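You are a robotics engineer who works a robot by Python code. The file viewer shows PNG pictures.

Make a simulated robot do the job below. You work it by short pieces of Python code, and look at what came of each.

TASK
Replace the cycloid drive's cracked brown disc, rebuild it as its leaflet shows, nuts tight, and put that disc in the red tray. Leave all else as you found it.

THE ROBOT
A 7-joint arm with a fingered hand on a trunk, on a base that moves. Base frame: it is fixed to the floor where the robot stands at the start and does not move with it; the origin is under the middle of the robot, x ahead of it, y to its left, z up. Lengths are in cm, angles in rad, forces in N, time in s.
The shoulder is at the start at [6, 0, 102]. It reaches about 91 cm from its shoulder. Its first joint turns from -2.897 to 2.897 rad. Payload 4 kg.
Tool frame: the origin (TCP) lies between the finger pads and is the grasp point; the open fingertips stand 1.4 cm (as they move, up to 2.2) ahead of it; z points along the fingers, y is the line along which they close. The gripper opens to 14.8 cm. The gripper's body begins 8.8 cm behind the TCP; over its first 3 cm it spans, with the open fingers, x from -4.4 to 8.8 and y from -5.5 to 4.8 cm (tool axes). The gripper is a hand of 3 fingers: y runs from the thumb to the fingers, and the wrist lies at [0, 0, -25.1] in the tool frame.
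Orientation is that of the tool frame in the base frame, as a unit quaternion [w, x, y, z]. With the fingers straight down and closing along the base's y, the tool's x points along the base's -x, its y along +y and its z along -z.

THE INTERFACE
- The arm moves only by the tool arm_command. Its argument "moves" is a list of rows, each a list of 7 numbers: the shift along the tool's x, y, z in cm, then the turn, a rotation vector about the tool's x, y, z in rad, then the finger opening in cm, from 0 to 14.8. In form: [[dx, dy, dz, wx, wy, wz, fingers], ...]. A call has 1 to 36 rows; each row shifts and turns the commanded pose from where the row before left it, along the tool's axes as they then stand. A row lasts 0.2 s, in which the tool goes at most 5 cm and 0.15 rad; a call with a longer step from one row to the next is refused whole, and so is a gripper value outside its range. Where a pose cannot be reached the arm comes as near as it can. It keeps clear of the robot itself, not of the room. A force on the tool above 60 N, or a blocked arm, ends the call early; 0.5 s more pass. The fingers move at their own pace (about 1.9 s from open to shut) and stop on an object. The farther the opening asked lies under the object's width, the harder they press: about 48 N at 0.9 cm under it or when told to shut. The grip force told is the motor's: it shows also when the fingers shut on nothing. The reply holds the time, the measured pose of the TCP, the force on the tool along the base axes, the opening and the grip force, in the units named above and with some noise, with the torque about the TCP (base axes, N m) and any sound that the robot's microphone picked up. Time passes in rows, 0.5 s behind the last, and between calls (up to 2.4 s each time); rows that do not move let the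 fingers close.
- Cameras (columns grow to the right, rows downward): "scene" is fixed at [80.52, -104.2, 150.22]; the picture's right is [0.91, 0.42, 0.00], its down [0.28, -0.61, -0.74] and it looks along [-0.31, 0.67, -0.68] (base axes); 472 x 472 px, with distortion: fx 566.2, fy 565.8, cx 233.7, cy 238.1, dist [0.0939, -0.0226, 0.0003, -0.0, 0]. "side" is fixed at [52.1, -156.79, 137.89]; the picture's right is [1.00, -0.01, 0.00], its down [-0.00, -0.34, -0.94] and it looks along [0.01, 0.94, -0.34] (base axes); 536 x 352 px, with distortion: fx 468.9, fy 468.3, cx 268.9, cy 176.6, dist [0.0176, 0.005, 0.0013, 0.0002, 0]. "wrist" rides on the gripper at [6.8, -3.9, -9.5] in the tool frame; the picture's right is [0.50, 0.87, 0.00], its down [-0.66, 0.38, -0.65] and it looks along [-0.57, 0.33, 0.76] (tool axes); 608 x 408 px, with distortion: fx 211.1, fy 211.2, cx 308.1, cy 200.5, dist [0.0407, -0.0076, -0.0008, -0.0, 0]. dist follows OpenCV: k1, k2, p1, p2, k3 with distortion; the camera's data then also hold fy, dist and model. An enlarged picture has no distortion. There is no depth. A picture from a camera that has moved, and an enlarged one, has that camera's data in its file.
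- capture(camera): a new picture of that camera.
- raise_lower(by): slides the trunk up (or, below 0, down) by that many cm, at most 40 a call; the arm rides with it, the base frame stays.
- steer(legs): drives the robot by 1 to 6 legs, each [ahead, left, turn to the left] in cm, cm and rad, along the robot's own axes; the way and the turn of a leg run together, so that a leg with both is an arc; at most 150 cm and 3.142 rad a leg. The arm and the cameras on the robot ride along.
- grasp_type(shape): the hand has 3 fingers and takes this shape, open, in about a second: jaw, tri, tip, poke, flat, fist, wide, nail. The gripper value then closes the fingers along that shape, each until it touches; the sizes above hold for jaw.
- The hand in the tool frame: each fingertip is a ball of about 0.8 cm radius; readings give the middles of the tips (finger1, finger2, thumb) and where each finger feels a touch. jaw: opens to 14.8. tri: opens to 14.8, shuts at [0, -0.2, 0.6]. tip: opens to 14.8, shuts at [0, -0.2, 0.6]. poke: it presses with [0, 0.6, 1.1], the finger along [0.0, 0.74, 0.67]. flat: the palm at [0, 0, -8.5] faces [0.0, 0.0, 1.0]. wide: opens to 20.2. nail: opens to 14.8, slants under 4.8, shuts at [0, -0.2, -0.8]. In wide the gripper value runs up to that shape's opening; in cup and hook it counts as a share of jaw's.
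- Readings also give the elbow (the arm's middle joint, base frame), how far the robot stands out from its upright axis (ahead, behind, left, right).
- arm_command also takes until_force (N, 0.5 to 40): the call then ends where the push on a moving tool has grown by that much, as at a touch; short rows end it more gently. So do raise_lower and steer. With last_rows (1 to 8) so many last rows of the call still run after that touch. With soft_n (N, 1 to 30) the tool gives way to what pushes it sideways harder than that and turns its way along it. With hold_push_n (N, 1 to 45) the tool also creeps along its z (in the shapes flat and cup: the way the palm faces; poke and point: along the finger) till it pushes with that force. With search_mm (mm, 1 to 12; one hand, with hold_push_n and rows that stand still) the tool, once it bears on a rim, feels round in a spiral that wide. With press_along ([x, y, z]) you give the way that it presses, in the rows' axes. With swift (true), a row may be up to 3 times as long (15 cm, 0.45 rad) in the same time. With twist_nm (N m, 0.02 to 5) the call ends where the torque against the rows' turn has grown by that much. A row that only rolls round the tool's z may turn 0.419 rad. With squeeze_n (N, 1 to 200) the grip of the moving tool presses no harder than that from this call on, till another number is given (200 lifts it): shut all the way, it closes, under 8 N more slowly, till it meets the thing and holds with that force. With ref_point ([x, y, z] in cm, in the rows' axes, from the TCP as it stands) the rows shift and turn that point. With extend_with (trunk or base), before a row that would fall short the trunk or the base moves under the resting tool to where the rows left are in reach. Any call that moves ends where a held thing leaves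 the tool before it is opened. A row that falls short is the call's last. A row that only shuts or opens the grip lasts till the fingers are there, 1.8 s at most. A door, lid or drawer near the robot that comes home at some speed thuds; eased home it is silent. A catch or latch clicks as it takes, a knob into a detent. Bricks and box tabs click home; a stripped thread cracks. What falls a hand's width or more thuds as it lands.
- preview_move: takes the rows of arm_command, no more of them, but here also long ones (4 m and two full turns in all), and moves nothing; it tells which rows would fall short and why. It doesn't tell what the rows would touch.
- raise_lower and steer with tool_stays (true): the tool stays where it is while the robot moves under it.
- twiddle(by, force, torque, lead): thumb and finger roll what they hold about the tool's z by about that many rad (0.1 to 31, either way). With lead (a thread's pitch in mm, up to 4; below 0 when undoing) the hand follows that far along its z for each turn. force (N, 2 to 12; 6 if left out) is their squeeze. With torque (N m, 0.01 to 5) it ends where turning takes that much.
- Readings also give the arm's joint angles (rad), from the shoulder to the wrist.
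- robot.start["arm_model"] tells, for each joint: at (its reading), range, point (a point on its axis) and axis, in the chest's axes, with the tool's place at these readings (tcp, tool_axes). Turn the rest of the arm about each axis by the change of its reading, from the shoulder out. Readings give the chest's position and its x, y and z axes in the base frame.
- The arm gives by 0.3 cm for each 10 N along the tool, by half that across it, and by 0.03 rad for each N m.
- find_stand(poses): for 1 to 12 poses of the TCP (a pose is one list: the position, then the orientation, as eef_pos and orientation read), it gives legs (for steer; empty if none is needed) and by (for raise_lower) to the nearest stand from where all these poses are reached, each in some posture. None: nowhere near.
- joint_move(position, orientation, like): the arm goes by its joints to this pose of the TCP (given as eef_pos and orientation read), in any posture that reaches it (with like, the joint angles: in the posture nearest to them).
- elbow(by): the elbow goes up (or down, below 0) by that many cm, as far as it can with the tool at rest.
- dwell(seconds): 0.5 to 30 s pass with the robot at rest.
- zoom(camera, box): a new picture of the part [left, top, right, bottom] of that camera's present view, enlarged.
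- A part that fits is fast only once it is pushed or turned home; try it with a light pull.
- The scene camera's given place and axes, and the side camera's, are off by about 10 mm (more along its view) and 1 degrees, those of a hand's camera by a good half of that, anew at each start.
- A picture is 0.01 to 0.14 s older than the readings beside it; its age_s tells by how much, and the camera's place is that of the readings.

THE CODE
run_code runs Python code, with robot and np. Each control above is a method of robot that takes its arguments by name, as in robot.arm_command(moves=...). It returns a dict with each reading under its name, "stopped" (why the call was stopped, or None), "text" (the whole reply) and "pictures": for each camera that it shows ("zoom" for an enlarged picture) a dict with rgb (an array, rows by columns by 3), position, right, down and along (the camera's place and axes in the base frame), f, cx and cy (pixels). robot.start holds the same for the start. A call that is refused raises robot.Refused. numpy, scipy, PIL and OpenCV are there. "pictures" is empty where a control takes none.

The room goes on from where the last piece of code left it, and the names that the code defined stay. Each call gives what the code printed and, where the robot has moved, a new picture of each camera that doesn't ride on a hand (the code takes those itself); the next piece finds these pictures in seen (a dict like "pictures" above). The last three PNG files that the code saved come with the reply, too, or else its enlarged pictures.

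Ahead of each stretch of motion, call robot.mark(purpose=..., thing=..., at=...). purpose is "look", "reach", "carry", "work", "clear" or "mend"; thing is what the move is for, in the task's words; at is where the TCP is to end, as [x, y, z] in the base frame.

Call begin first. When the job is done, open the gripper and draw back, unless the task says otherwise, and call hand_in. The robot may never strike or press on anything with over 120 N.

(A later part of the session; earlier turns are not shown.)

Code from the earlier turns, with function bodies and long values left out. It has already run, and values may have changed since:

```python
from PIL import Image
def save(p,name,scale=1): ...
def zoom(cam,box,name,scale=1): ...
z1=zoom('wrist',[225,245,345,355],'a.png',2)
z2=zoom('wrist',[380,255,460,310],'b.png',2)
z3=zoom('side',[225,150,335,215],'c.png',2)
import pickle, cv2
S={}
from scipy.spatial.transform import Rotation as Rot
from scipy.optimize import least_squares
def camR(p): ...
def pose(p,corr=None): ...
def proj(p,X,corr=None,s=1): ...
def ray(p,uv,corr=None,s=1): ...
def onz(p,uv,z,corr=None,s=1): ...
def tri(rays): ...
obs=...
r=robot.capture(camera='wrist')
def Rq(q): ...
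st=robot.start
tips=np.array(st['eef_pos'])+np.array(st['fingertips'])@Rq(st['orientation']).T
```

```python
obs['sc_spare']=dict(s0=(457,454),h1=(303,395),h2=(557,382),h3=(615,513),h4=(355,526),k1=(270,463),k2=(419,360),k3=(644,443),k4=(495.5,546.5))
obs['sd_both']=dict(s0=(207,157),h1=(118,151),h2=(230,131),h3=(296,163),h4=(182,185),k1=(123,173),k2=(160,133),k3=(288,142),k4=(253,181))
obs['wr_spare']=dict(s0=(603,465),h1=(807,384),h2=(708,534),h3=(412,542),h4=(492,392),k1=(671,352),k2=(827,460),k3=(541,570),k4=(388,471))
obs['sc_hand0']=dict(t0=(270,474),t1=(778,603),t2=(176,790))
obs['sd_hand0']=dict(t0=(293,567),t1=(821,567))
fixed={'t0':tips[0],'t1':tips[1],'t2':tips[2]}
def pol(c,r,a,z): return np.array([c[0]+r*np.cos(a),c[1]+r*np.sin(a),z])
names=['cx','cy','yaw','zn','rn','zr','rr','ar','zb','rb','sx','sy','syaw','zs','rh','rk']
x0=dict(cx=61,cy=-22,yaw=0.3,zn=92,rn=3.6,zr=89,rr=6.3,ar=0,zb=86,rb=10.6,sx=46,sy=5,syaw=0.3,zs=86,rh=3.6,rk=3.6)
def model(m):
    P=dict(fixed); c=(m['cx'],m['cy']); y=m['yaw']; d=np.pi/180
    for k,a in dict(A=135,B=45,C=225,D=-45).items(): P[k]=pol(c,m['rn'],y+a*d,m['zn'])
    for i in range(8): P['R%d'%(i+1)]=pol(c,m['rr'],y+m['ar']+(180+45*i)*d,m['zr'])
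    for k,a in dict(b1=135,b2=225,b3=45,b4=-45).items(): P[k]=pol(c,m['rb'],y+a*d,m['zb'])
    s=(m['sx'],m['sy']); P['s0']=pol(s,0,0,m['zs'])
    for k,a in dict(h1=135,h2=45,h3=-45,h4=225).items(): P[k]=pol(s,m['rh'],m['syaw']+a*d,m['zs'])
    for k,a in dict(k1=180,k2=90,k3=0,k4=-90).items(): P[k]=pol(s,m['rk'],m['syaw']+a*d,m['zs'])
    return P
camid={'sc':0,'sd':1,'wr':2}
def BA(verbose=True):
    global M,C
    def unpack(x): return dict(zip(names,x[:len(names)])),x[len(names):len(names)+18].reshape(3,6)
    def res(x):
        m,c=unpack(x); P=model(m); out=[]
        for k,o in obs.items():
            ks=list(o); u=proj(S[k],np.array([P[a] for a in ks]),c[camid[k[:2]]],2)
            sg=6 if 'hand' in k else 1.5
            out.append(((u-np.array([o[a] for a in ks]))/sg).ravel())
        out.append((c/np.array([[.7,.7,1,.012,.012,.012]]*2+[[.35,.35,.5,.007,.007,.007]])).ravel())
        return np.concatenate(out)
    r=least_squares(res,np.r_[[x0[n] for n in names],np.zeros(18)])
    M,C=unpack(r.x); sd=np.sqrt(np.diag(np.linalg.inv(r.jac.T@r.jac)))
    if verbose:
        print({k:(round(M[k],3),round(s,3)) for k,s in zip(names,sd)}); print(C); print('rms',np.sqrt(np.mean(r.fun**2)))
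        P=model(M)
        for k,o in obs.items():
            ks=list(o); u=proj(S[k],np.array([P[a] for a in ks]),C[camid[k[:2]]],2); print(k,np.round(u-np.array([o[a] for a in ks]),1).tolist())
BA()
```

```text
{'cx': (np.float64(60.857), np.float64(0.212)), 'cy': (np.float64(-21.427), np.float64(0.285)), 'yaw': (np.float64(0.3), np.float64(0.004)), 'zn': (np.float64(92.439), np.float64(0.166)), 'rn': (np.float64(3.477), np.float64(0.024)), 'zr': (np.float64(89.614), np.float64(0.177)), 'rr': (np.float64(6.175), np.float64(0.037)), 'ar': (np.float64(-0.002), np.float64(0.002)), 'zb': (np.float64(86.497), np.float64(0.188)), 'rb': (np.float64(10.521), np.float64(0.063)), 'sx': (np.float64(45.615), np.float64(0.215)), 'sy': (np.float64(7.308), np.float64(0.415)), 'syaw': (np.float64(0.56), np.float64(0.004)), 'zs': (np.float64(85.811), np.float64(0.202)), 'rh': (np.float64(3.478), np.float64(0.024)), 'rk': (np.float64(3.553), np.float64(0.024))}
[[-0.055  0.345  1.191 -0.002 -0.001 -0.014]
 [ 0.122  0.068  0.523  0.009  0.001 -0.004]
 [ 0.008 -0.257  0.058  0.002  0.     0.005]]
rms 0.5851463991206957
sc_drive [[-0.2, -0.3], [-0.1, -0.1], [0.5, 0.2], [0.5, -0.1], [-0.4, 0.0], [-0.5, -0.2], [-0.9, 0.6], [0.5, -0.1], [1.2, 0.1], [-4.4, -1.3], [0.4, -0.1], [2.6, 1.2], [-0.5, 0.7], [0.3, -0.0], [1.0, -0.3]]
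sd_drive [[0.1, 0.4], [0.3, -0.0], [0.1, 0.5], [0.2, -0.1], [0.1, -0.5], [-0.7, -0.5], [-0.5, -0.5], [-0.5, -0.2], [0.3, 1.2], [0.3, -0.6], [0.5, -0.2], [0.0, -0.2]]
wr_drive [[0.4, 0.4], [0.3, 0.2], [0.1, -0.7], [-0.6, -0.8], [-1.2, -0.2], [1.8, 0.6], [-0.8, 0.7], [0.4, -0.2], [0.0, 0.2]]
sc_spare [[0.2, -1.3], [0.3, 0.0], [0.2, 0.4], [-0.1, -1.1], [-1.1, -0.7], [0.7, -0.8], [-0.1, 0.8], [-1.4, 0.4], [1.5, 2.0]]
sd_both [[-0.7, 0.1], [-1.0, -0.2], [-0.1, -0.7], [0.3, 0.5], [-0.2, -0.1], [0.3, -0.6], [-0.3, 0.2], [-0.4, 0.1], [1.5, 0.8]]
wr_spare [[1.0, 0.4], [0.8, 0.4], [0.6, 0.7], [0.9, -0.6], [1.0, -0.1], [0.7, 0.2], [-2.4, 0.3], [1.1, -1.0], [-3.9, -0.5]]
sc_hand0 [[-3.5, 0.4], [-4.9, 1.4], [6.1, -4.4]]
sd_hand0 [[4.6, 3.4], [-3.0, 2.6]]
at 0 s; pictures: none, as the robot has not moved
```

```python
La=zoom('side',[335,110,415,175],'t.png'); Lc=zoom('side',[310,155,390,220],'t.png'); Lb=zoom('side',[390,130,470,195],'t.png')
Sa=zoom('scene',[352,100,472,240],'t.png'); Sb=zoom('scene',[322,190,442,310],'t.png'); Sc=zoom('scene',[322,270,472,460],'t.png')
pts=[(La,(342,163),Sa,(762,164)),(La,(551,256),Sa,(846,455)),(La,(175,463),Sa,(465,455)),(Lc,(453,409),Sb,(336,472)),(Lc,(112,566),Sb,(45,385)),(Lc,(868,216),Sb,(745,597))]
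LP=[]
for a,u,b,v in pts:
    X,e=tri([ray(a,u,C[1],2),ray(b,v,C[0],2)]); print(X,e); LP.append(X)
LP=np.array(LP)
c0=LP.mean(0); U,s_,Vt=np.linalg.svd(LP-c0); n=Vt[2]; print(s_,n)
ex=LP[1]-LP[0]; ex-=n*(ex@n); ex/=np.linalg.norm(ex)
ey=LP[4]-LP[0]; ey-=n*(ey@n); ey-=ex*(ey@ex); ey/=np.linalg.norm(ey)
print(ex,ey,(LP-LP[0])@np.c_[ex,ey])
def rectify(p,corr,O,ex,ey,w,h,ppc):
    gx,gy=np.meshgrid(np.arange(int(w*ppc))/ppc,np.arange(int(h*ppc))/ppc)
    X=O+gx.reshape(-1,1)*ex+gy.reshape(-1,1)*ey
    u=proj(p,X,corr).astype(np.float32)
    return cv2.remap(p['rgb'],u[:,0].reshape(gx.shape),u[:,1].reshape(gx.shape),cv2.INTER_CUBIC)
def zoomon(cam,X,pad=2):
    p0=robot.start['pictures'][cam] if cam!='wrist' else robot.capture(camera='wrist')['pictures']['wrist']
    u=proj(p0,X,C[{'scene':0,'side':1,'wrist':2}[cam]])
    H,W=p0['rgb'].shape[:2]
    b=[max(0,u[:,0].min()-pad),max(0,u[:,1].min()-pad),min(W,u[:,0].max()+pad),min(H,u[:,1].max()+pad)]
    return robot.zoom(camera=cam,box=[int(round(v)) for v in b])['pictures']['zoom']
pw=(LP[1]-LP[0])@ex; ph=(LP[2]-LP[0])@ey
def panel(i,j,cam,ppc=60):
    O=LP[0]+i*pw*ex+j*ph*ey
    X=np.array([O,O+pw*ex,O+ph*ey,O+pw*ex+ph*ey])
    p=zoomon(cam,X); return rectify(p,C[0 if cam=='scene' else 1],O,ex,ey,pw,ph,ppc)
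Image.fromarray(np.hstack([panel(3,0,'side'),panel(0,1,'scene')])).save('a.png')
Image.fromarray(np.hstack([panel(1,1,'scene'),panel(2,1,'scene')])).save('b.png')
Image.fromarray(np.hstack([panel(0,0,'scene'),panel(2,2,'scene')])).save('c.png')
```

```text
[ 77.517 -31.196 108.76 ] [np.float64(0.04088936137451973), np.float64(0.040889361374504773)]
[ 80.701 -40.535 108.699] [np.float64(0.02469247091478292), np.float64(0.024692470914775392)]
[ 73.472 -32.542 101.263] [np.float64(0.02086845528671466), np.float64(0.02086845528670414)]
[ 72.427 -43.243  93.626] [np.float64(0.00140666664948202), np.float64(0.0014066666495137715)]
[ 65.214 -35.238  86.148] [np.float64(0.019644214446642567), np.float64(0.019644214446669986)]
[ 79.798 -51.681 101.443] [np.float64(0.01766190335652773), np.float64(0.01766190335651453)]
[23.137 17.821  0.121] [-0.824 -0.27   0.498]
[ 0.312 -0.95   0.   ] [-0.473 -0.156 -0.867] [[ 0.     0.   ]
 [ 9.866 -0.   ]
 [ 0.014  8.623]
 [ 9.853 17.407]
 [-0.006 26.057]
 [20.172  8.453]]
at 0 s; pictures: a.png, b.png, c.png
```

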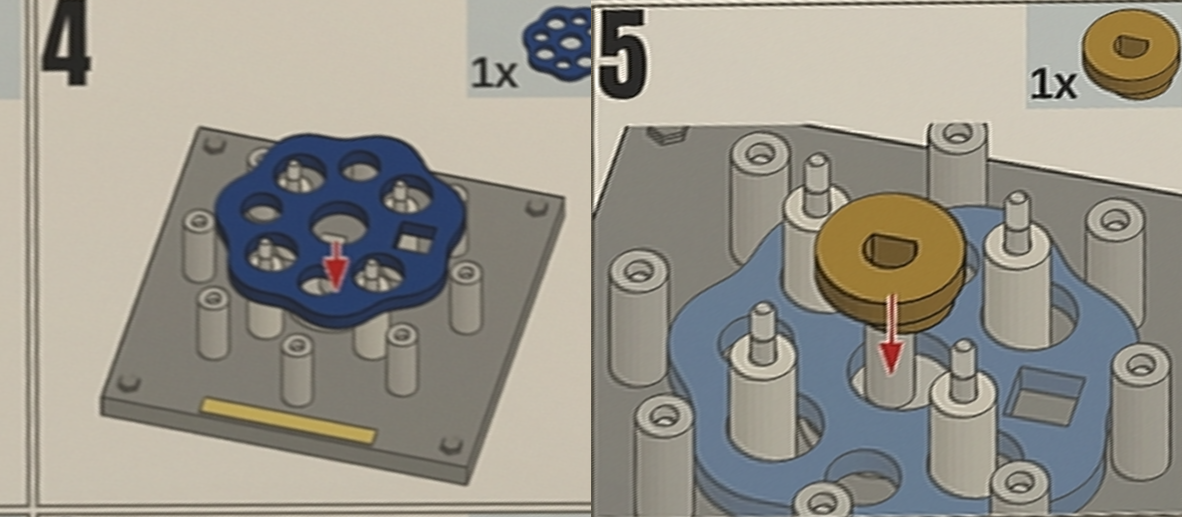

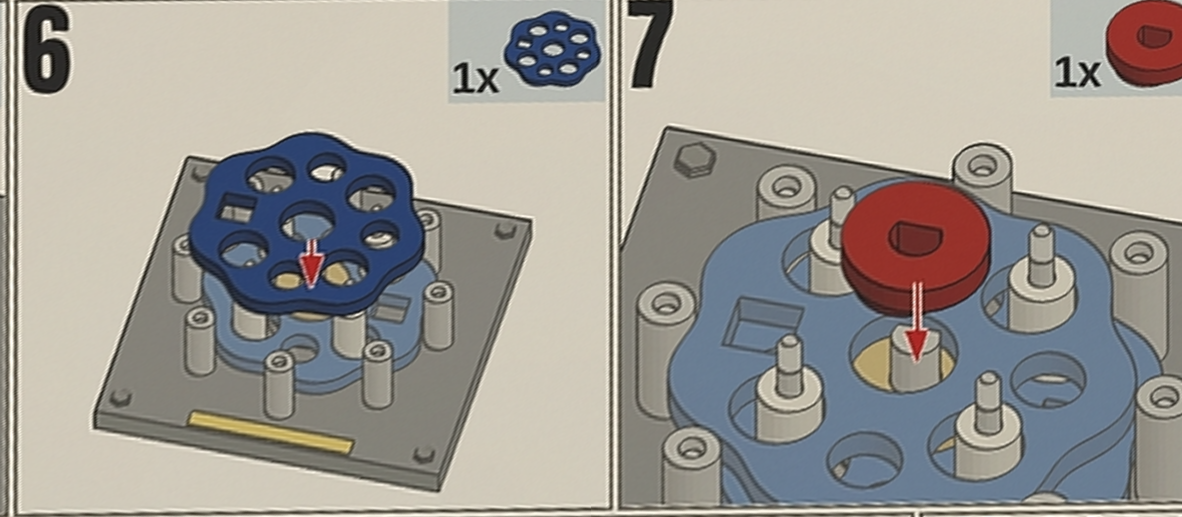

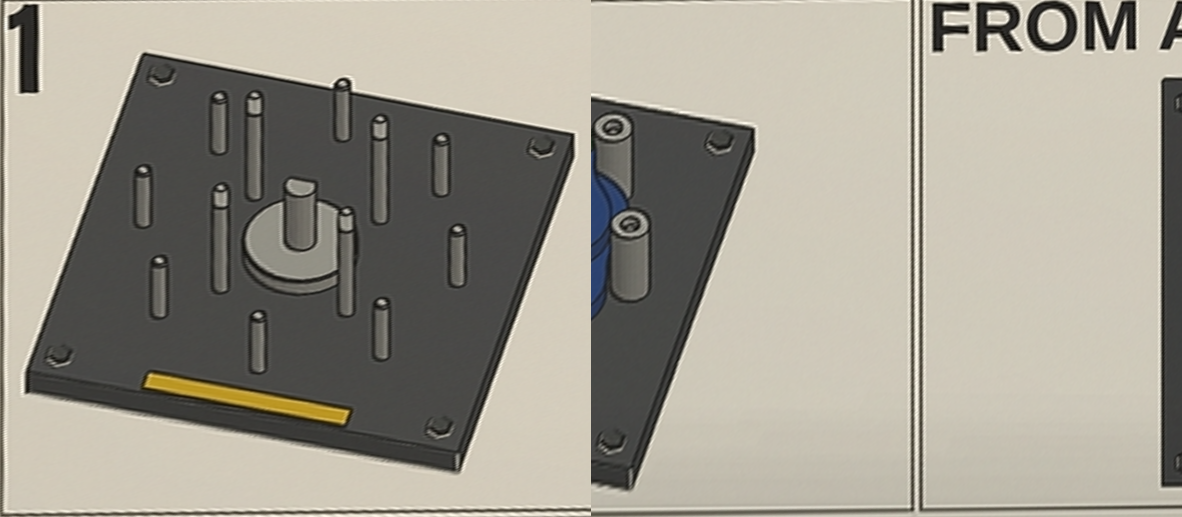

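```python
def patch(x,y,w,h,cam,ppc):
    O=LP[0]+x*ex+y*ey
    X=np.array([O,O+w*ex,O+h*ey,O+w*ex+h*ey])
    p=zoomon(cam,X); return rectify(p,C[0 if cam=='scene' else 1],O,ex,ey,w,h,ppc)
top=patch(28.5,18,9,8.3,'scene',110); Image.fromarray(top).save('a.png')
Image.fromarray(patch(0,8.6,10,8.7,'scene',110)).save('b.png')
Image.fromarray(patch(20.2,8.6,10,8.7,'scene',110)).save('c.png')
```

```text
at 0 s; pictures: a.png, b.png, c.png
```

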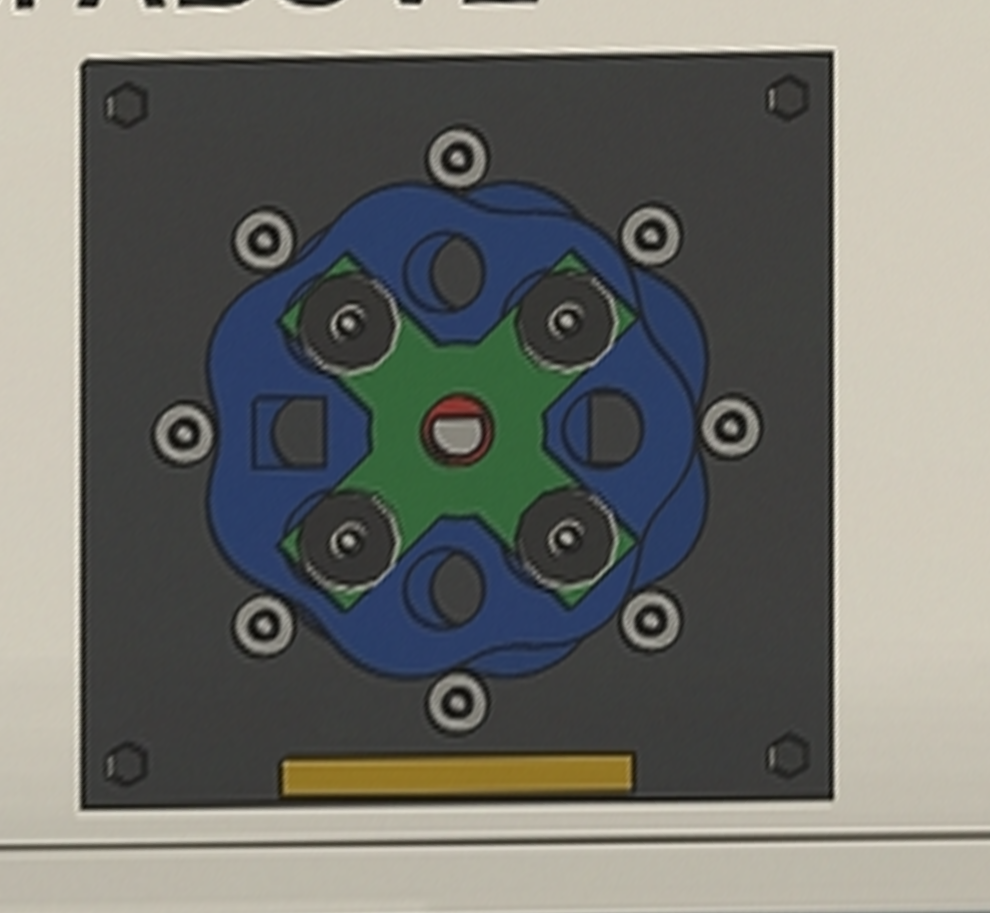

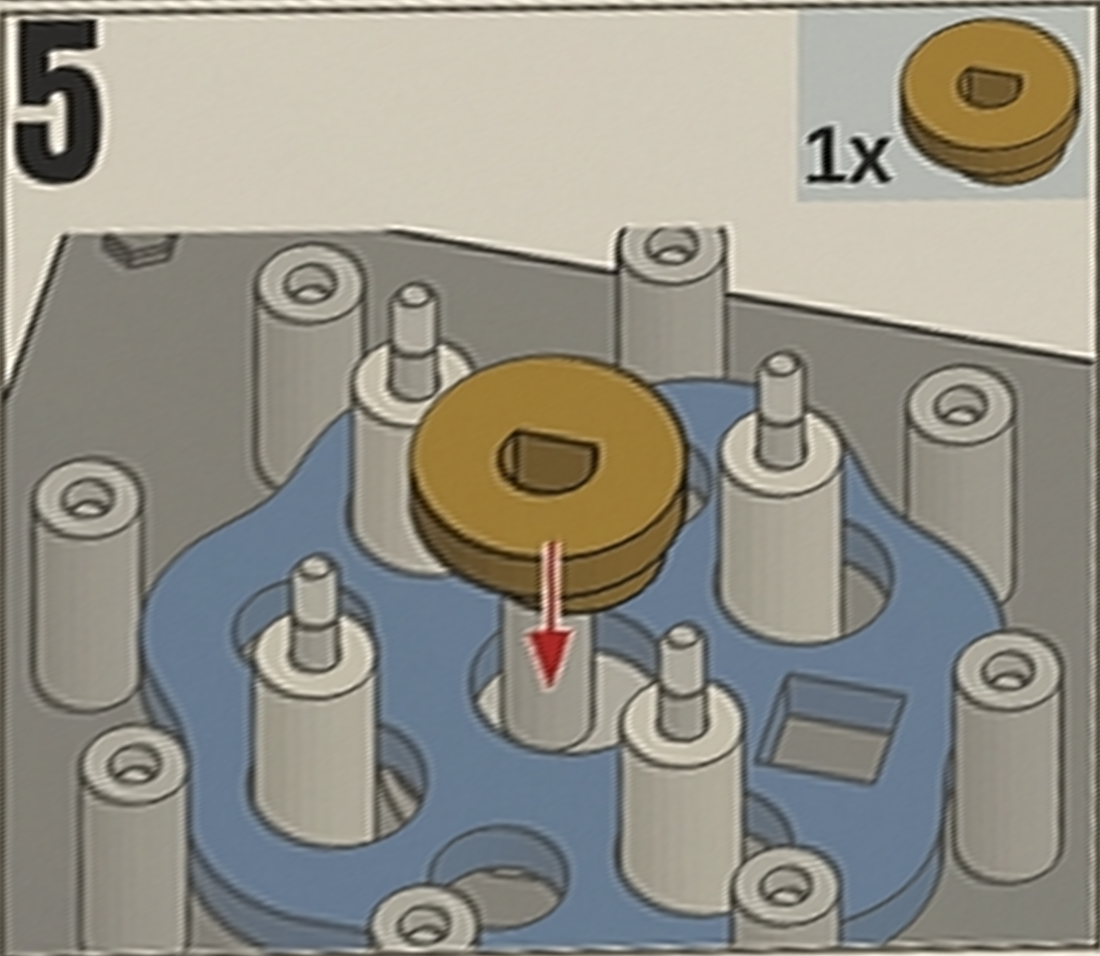

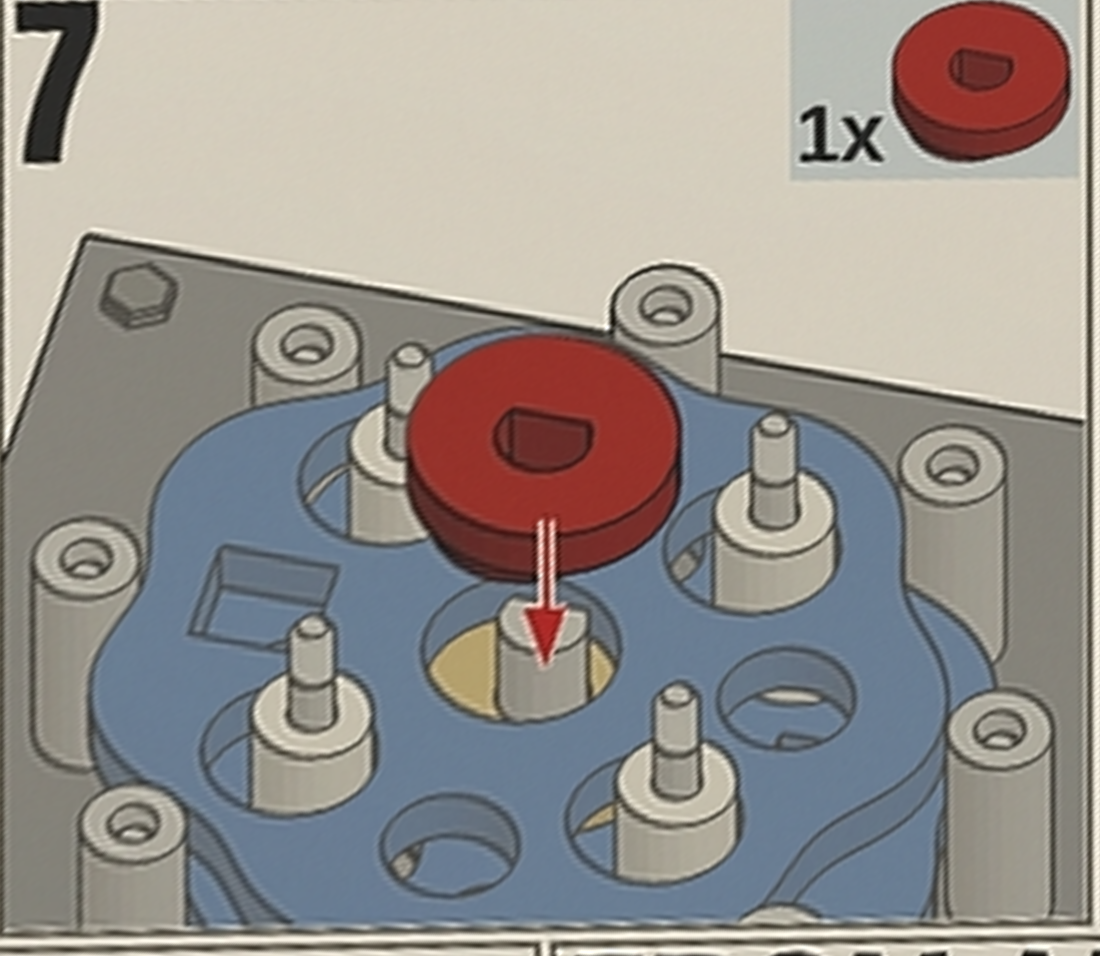

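```python
for i in range(3):
    r=robot.capture(camera='wrist'); p=r['pictures']['wrist']
    print({k:v for k,v in r.items() if k not in('pictures',)},p['position'],p['right'],p['along'])
def ortho(p,corr,z,x0,x1,y0,y1,ppc):
    # picture: up = +x, left = +y (as the robot sees it)
    return rectify(p,corr,np.array([x1,y1,z]),np.array([0,-1.,0]),np.array([-1.,0,0]),y1-y0,x1-x0,ppc)
def grid(im,x0,x1,y0,y1,ppc,step):
    im=im.copy()
    for x in np.arange(np.ceil(x0/step)*step,x1,step):
        v=int((x1-x)*ppc); cv2.line(im,(0,v),(im.shape[1],v),(255,255,0),1); cv2.putText(im,'%g'%x,(2,v-2),0,0.4,(255,255,0),1)
    for y in np.arange(np.ceil(y0/step)*step,y1,step):
        u=int((y1-y)*ppc); cv2.line(im,(u,0),(u,im.shape[0]),(255,255,0),1); cv2.putText(im,'%g'%y,(u+2,12),0,0.4,(255,255,0),1)
    return im
b=(25,105,-55,40,9)
pz=zoom('scene',[190,10,472,292],'t.png')
Image.fromarray(grid(ortho(pz,C[0],85.0,*b),*b,10)).save('a.png')
pz=zoom('wrist',[180,200,480,400],'t.png')
Image.fromarray(grid(ortho(pz,C[2],85.0,*b),*b,10)).save('b.png')
b=(38.6,52.6,0.3,14.3,60)
Image.fromarray(ortho(S['sc_spare'],C[0],M['zs'],*b)).save('c.png')
```

```text
{'stopped': None, 'text': 'taken', 'taken': ''} [ 16.22 -40.51 111.67] [-0.499  0.867 -0.   ] [ 0.566  0.326 -0.757]
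{'stopped': None, 'text': 'taken', 'taken': ''} [ 16.22 -40.51 111.67] [-0.499  0.867 -0.   ] [ 0.566  0.326 -0.757]
{'stopped': None, 'text': 'taken', 'taken': ''} [ 16.22 -40.51 111.67] [-0.499  0.867 -0.   ] [ 0.566  0.326 -0.757]
at 0 s; pictures: t.png, b.png, c.png
```

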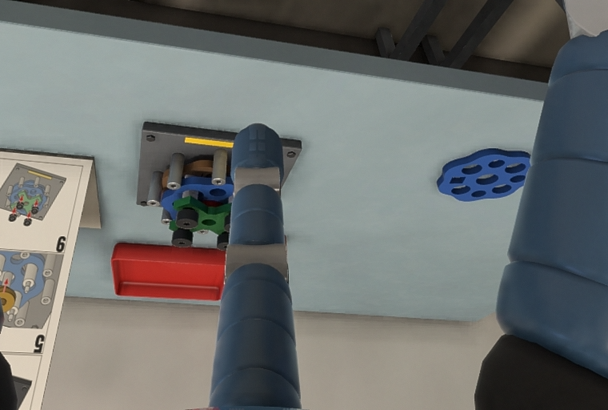

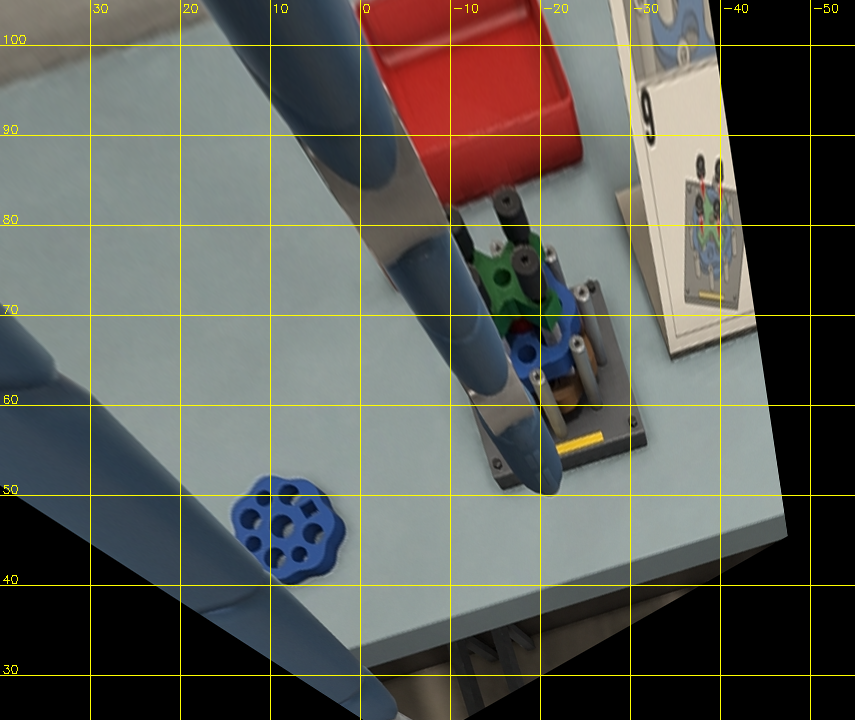

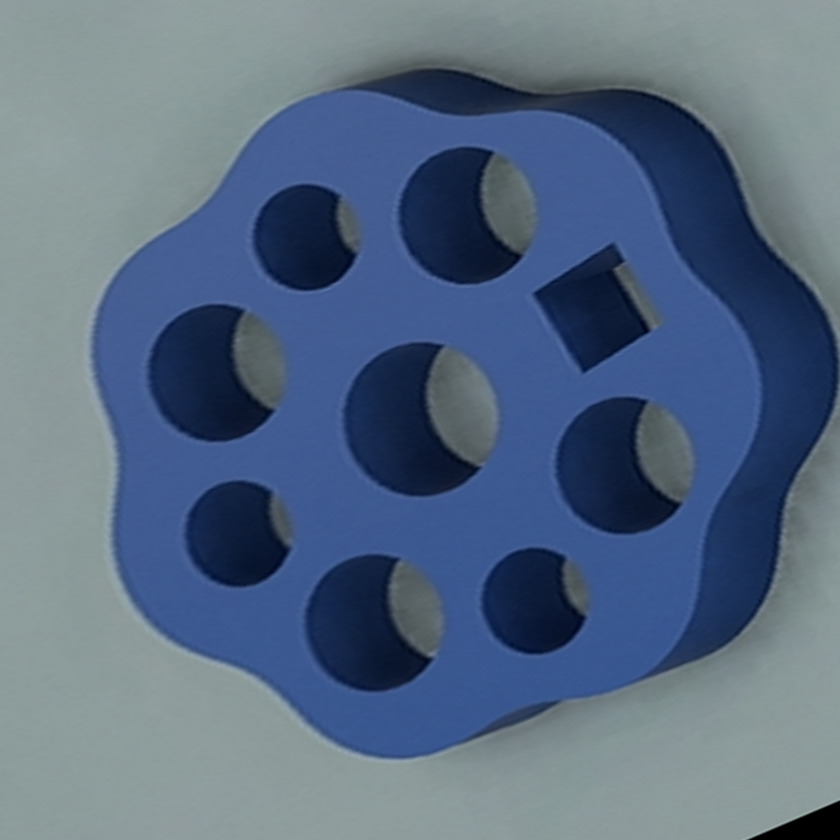

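```python
def circ(c,r,z,n=60):
    a=np.linspace(0,2*np.pi,n); return np.c_[c[0]+r*np.cos(a),c[1]+r*np.sin(a),np.full(n,z)]
def discline(c,win,z,n=200,R=6.2,rr=0.7,e=0.3,cl=0.05):
    # outline of a cycloid disc whose window (a valley) points to angle win
    t=np.linspace(0,2*np.pi,n); N=8
    x=R*np.cos(t)-e*np.cos(N*t); y=R*np.sin(t)-e*np.sin(N*t)
    dx=-R*np.sin(t)+e*N*np.sin(N*t); dy=R*np.cos(t)-e*N*np.cos(N*t); L=np.hypot(dx,dy)
    x=x-(rr+cl)*dy/L; y=y+(rr+cl)*dx/L
    return np.c_[c[0]+x*np.cos(win)-y*np.sin(win),c[1]+x*np.sin(win)+y*np.cos(win),np.full(n,z)]
def overlay(p,corr,curves,name,s=2,crop=None):
    im=np.array(Image.fromarray(p['rgb']).resize((int(p['rgb'].shape[1]*s),int(p['rgb'].shape[0]*s)),Image.LANCZOS))
    for X,col in curves:
        u=proj(p,X,corr,s)
        if len(u)==1: cv2.circle(im,tuple(np.round(u[0]*16).astype(int)),32,col,1,cv2.LINE_AA,4)
        else: cv2.polylines(im,[np.round(u*16).astype(np.int32)],False,col,1,cv2.LINE_AA,4)
    if crop: im=im[crop[1]:crop[3],crop[0]:crop[2]]
    Image.fromarray(im).save(name)
P=model(M); c=np.array([M['cx'],M['cy']]); yaw=M['yaw']
vv=np.array([-np.sin(yaw),np.cos(yaw)])
Y,R_,G_,W_=(255,255,0),(255,0,0),(0,255,0),(255,255,255)
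cur=[]
for k in 'ABCD': cur+=[(circ(P[k],1.2,M['zn']-0.05),Y),(circ(P[k],1.2,M['zn']-1.1),Y)]
for i in range(8): cur+=[(circ(P['R%d'%(i+1)],0.7,M['zr']),R_),(circ(P['R%d'%(i+1)],0.7,86.2),R_)]
cur+=[(discline(c+0.3*vv,yaw+np.pi/2,89.4),G_),(discline(c+0.3*vv,yaw+np.pi/2,88.6),G_),(discline(c-0.3*vv,yaw-np.pi/2,87.7),W_),(discline(c-0.3*vv,yaw-np.pi/2,86.9),W_)]
cur+=[(circ(c,0.8,91.0),W_),(circ(c,1.8,89.4),W_)]
overlay(S['sc_drive'],C[0],cur,'a.png',2.4)
overlay(S['sd_drive'],C[1],cur,'b.png',2.6)
s_=(M['sx'],M['sy'])
overlay(S['sc_spare'],C[0],[(discline(s_,M['syaw']-np.pi/2,M['zs']),G_),(discline(s_,M['syaw']-np.pi/2,M['zs']-0.8),G_),(circ(s_,1.3,M['zs']),Y)]+[(circ(P[k],1.15,M['zs']),Y) for k in ['h1','h2','h3','h4']],'c.png',2.4,crop=(150,300,1000,850))
```

```text
at 0 s; pictures: a.png, b.png, c.png
```

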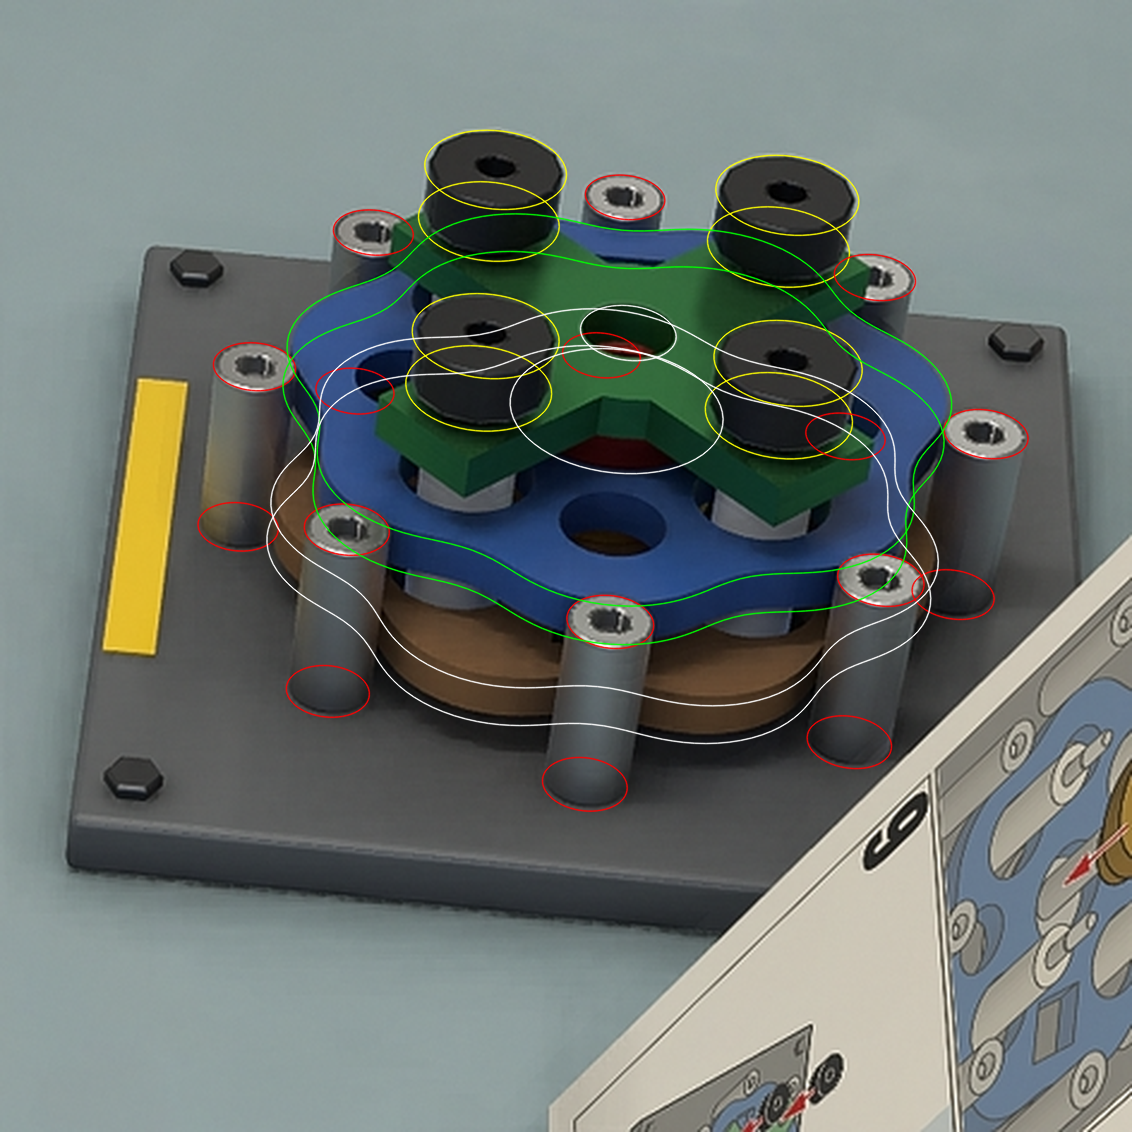

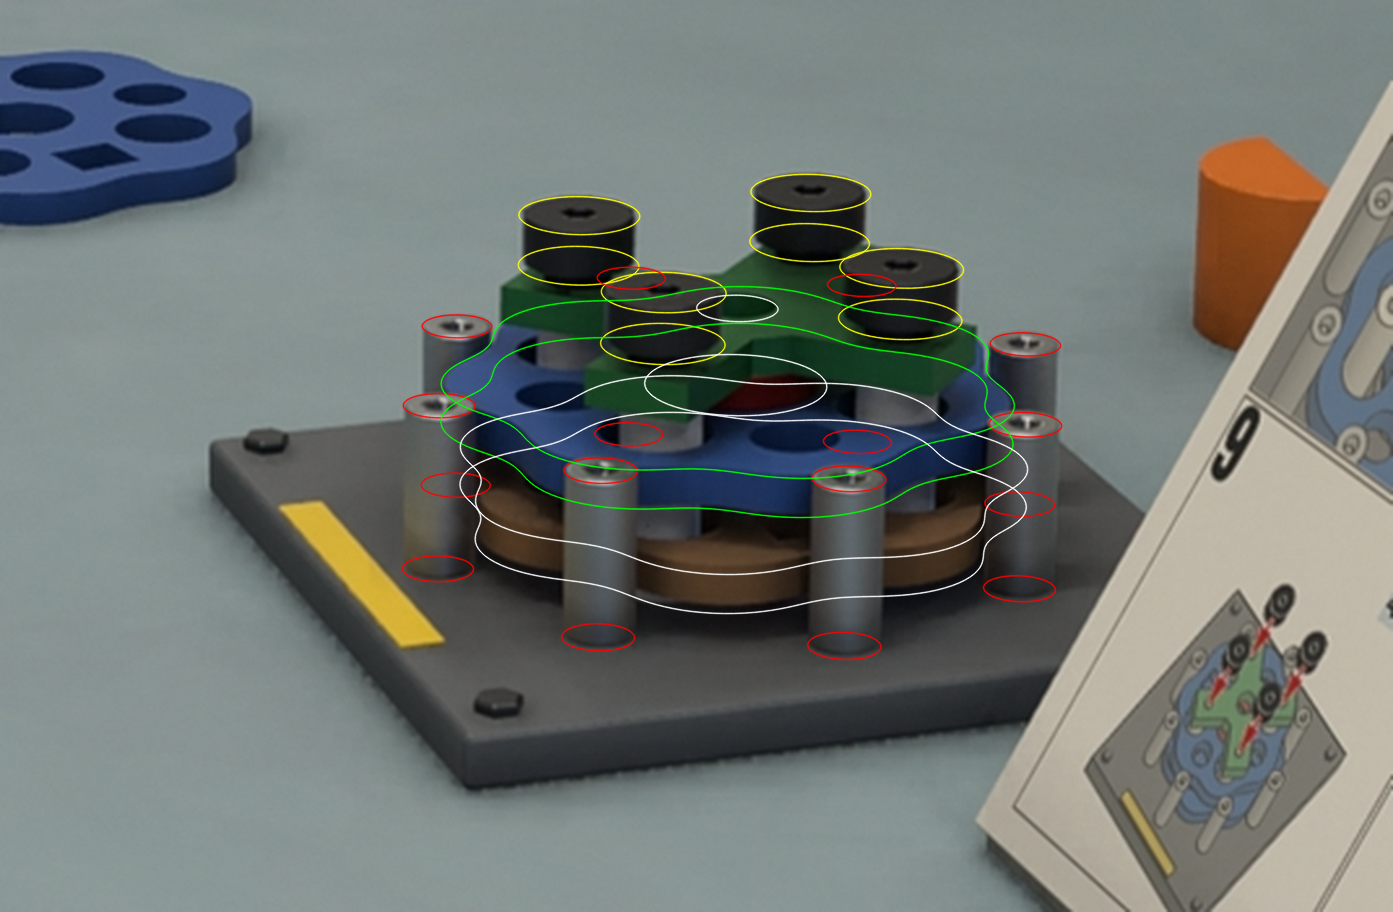

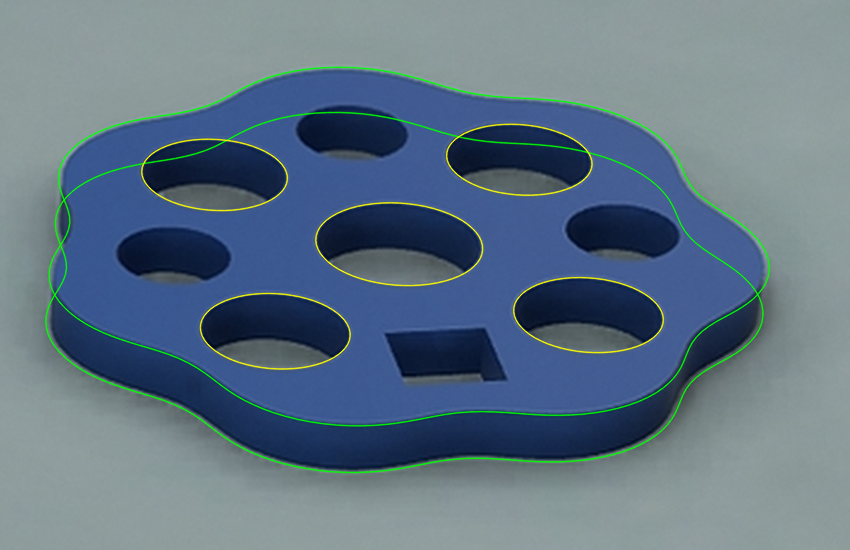

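```python
R0=np.diag([-1.,1,-1])
def Rpsi(psi): return Rot.from_rotvec([0,0,psi]).as_matrix()@R0
def psi_of(R):
    A=R@R0.T; return np.arctan2(A[1,0]-A[0,1],A[0,0]+A[1,1])
last=dict(robot.start); LOG=[]
def note(r,show=True):
    global last
    if 'eef_pos' in r: last=r; LOG.append({k:v for k,v in r.items() if k!='pictures'})
    if show: print(r['text'])
    return r
def brief(r):
    note(r,False); R=Rq(r['orientation'])
    print('t',r['clock'],'pos',r['eef_pos'],'psi %.3f'%psi_of(R),'tilt',np.round(R[:2,2],3),'F',r['force'],'T',r['torque'],'w',r['width'],'gf',r['gripper_force'],'q7',r['joint angles'][6],'stopped',r['stopped'])
    ex_={k:v for k,v in r.items() if k not in ('pictures','text','clock','eef_pos','orientation','force','torque','width','gripper_force','joint angles','stopped','shape','elbow','trunk travel left (down, up)','robot x, y, heading','stands out','chest position','chest axes')}
    print('   ',ex_); return r
def cur():
    R=Rq(last['orientation']); return np.array(last['eef_pos'],float),R
def rows_from(p0,R0_,poses):
    rows=[];p,R=p0,R0_
    for q,Rn,w in poses:
        rows.append([*map(float,R.T@(q-p)),*map(float,Rot.from_matrix(R.T@Rn).as_rotvec()),float(w)]); p,R=q,Rn
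    return rows
def path(wps,w0=None,v=3.5,wmax=0.13,blend=2.0,acc=1.2,vend=0.5,start=None):
    """wps: (pos, psi, opening). Rounded corners, eased ends. Returns rows."""
    p0,Rs=start if start is not None else cur(); ps0=psi_of(Rs)
    ps0+=2*np.pi*np.round((PSI[0]-ps0)/(2*np.pi))
    if w0 is None: w0=WCMD[0]
    K=np.array([[*p0,ps0,w0]]+[[*w[0],w[1],w[2]] for w in wps],float)
    L=np.maximum(np.linalg.norm(np.diff(K[:,:3],axis=0),axis=1),np.abs(np.diff(K[:,3]))*v/wmax); L=np.maximum(L,1e-3)
    s=np.r_[0,np.cumsum(L)]; T=s[-1]
    f=lambda x: np.array([np.interp(x,s,K[:,i]) for i in range(5)])
    def g(x):
        for j in range(1,len(s)-1):
            b=min(blend,L[j-1]/2,L[j]/2)
            if abs(x-s[j])<b:
                t=(x-s[j]+b)/(2*b); return (1-t)**2*f(s[j]-b)+2*t*(1-t)*K[j]+t*t*f(s[j]+b)
        return f(x)
    n=1
    while True:
        i=np.arange(n); st=np.minimum(np.minimum(acc*(i+1),vend+acc*0.7*(n-1-i)),v)
        if st.sum()>=T: break
        n+=1
    xs=np.cumsum(st)*T/st.sum()
    tilt=Rot.from_matrix(Rs@Rpsi(ps0).T).as_rotvec()
    poses=[]
    for x in xs:
        k=g(x); poses.append((k[:3],Rot.from_rotvec(tilt*max(0,1-x/min(T,8))).as_matrix()@Rpsi(k[3]),k[4]))
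    return rows_from(p0,Rs,poses),K[-1]
PSI=[0.0]; WCMD=[14.8]
def go(wps,hold=0,pk={},**kw):
    rows,K=path(wps,**pk); rows+= [[0,0,0,0,0,0,float(K[4])]]*hold
    assert len(rows)<=36,len(rows)
    r=robot.arm_command(moves=rows,**kw); PSI[0]=K[3]; WCMD[0]=K[4]; return brief(r)
def wshot(key,name=None,s=2):
    p=robot.capture(camera='wrist')['pictures']['wrist']; p['reading']={k:last[k] for k in('eef_pos','orientation','fingertips')}; S[key]=p
    if name: save(p,name,s)
    return p
rows,K=path([((47,-24,101),-0.3,9.0)])
print(robot.preview_move(moves=rows)['text'])
robot.mark(purpose='reach',thing='first nut',at=[P['A'][0],P['A'][1],92.4])
note(robot.grasp_type(shape='tip'))
go([((47,-24,101),-0.3,9.0)])
wshot('wr1','a.png')
print(S['wr1']['position'],last['joint angles'],last['elbow'])
```

```text
every row is in reach
fingertips at the last pose, as now bent (base frame): [[41.3, -18.0, 100.4], [54.9, -22.1, 100.4], [44.5, -31.8, 100.4]]
clock: 0.9
eef_pos: [22.98, -36.78, 102.15]
orientation: [0.001, 0.001, 1.0, 0.0]
force: [0.4, 0.2, -0.9]
torque: [-0.02, -0.01, 0.01]
width: 14.77
gripper_force: 0.0
shape: tip
fingertips: [[7.11, 4.04, 0.59], [-7.08, 4.07, 0.58], [0.03, -8.18, 0.55]]
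joint angles: [-0.906, -0.709, -1.504, 1.759, -0.712, 1.47, -2.063]
elbow: [-4.74, -19.46, 127.55]
trunk travel left (down, up): [-45.5, 13.5]
robot x, y, heading: [-0.08, -0.14, -0.004]
stands out: [31.2, 28.5, 31.0, 45.9]
chest position: [-0.03, 0.0, 102.06]
chest axes: [[1.0, 0.0, 0.0], [0.0, 1.0, 0.0001], [0.0, -0.0001, 1.0]]
t 3.6 pos [46.97, -23.9, 101.06] psi -0.293 tilt [-0.002  0.   ] F [0.3, 0.3, 0.0] T [0.02, 0.02, -0.03] w 7.07 gf 0.1 q7 -1.3 stopped None
    {'fingertips': [[3.43, 2.01, 0.52], [-3.36, 2.0, 0.52], [-0.08, -4.54, 0.62]], "joints allow a turn about the tool's z of": [4.538, -1.92]}
[ 39.51 -25.7  110.46] [-1.806, -0.698, -1.85, 1.501, -0.67, 1.45, -1.3] [14.73, -21.08, 127.18]
at 4 s; pictures: scene, side, a.png
```

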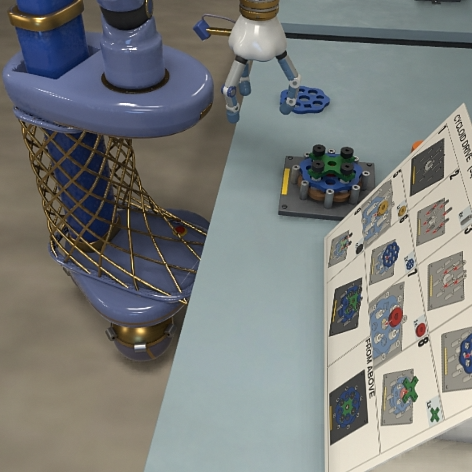

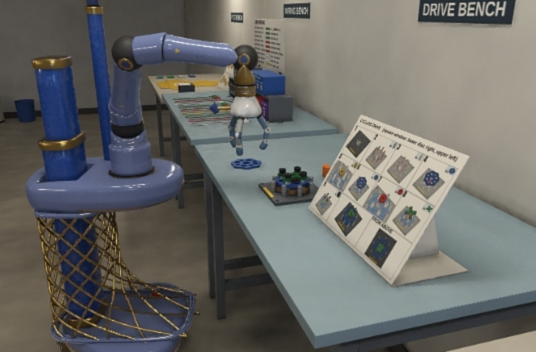

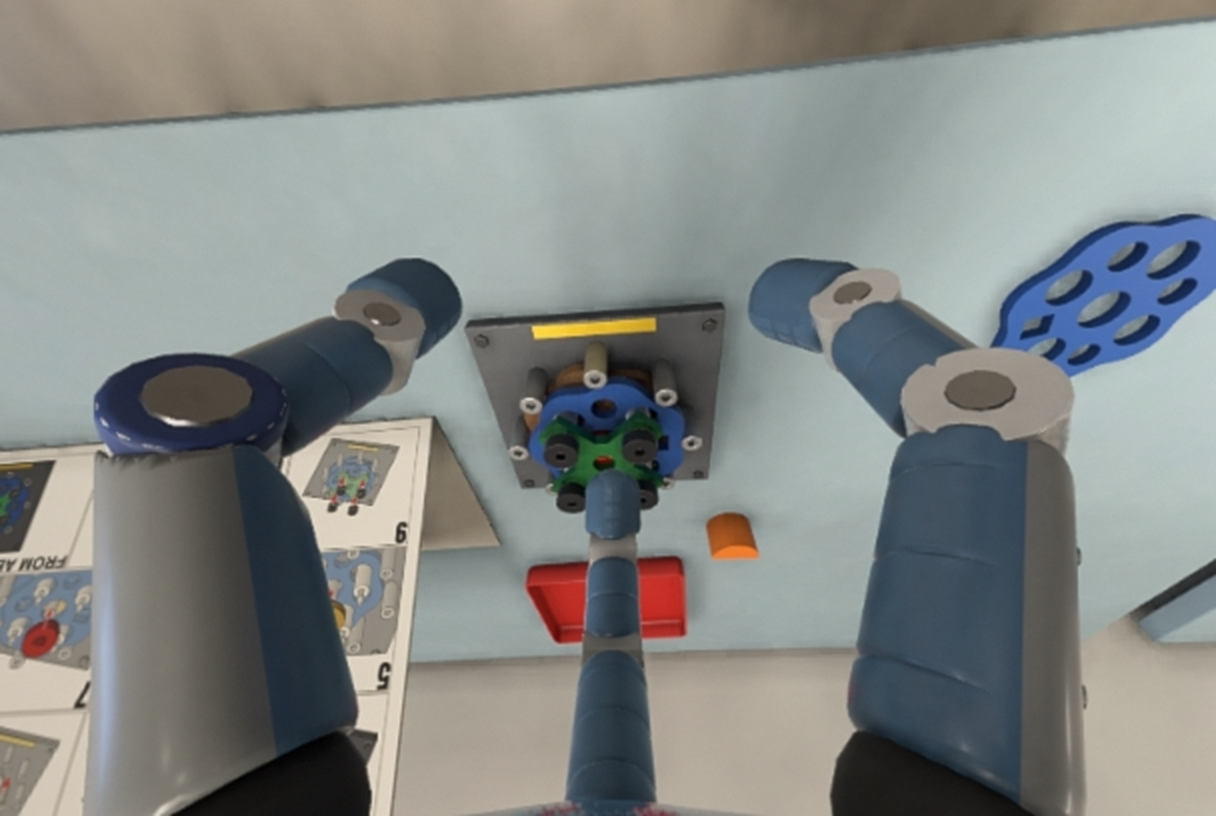

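```python
S['wr_1d']=zoom('wrist',[225,145,375,265],'a.png',2)
S['wr_1t']=zoom('wrist',[250,245,400,330],'b.png',2)
S['sd_hand1']=zoom('side',[205,85,300,165],'c.png',2)
print(S['wr_1d']['position'],S['wr1']['position'])
P=model(M)
for k in ['A','C','D','B','R1','R2','R3','R7','R8','b1','b2','b3','b4']: print(k,proj(S['wr_1d'],P[k],C[2],2))
```

```text
[ 39.5  -25.7  110.46] [ 39.51 -25.7  110.46]
A [[749.045 546.909]]
C [[478.67  561.332]]
D [[516.396 723.923]]
B [[757.541 712.3  ]]
R1 [[597.563 296.412]]
R2 [[376.844 386.249]]
R3 [[333.055 548.651]]
R7 [[927.652 517.428]]
R8 [[841.031 359.612]]
b1 [[989.684 117.629]]
b2 [[209.748 169.247]]
b3 [[946.897 628.611]]
b4 [[369.035 657.792]]
at 4 s; pictures: a.png, b.png, c.png
```

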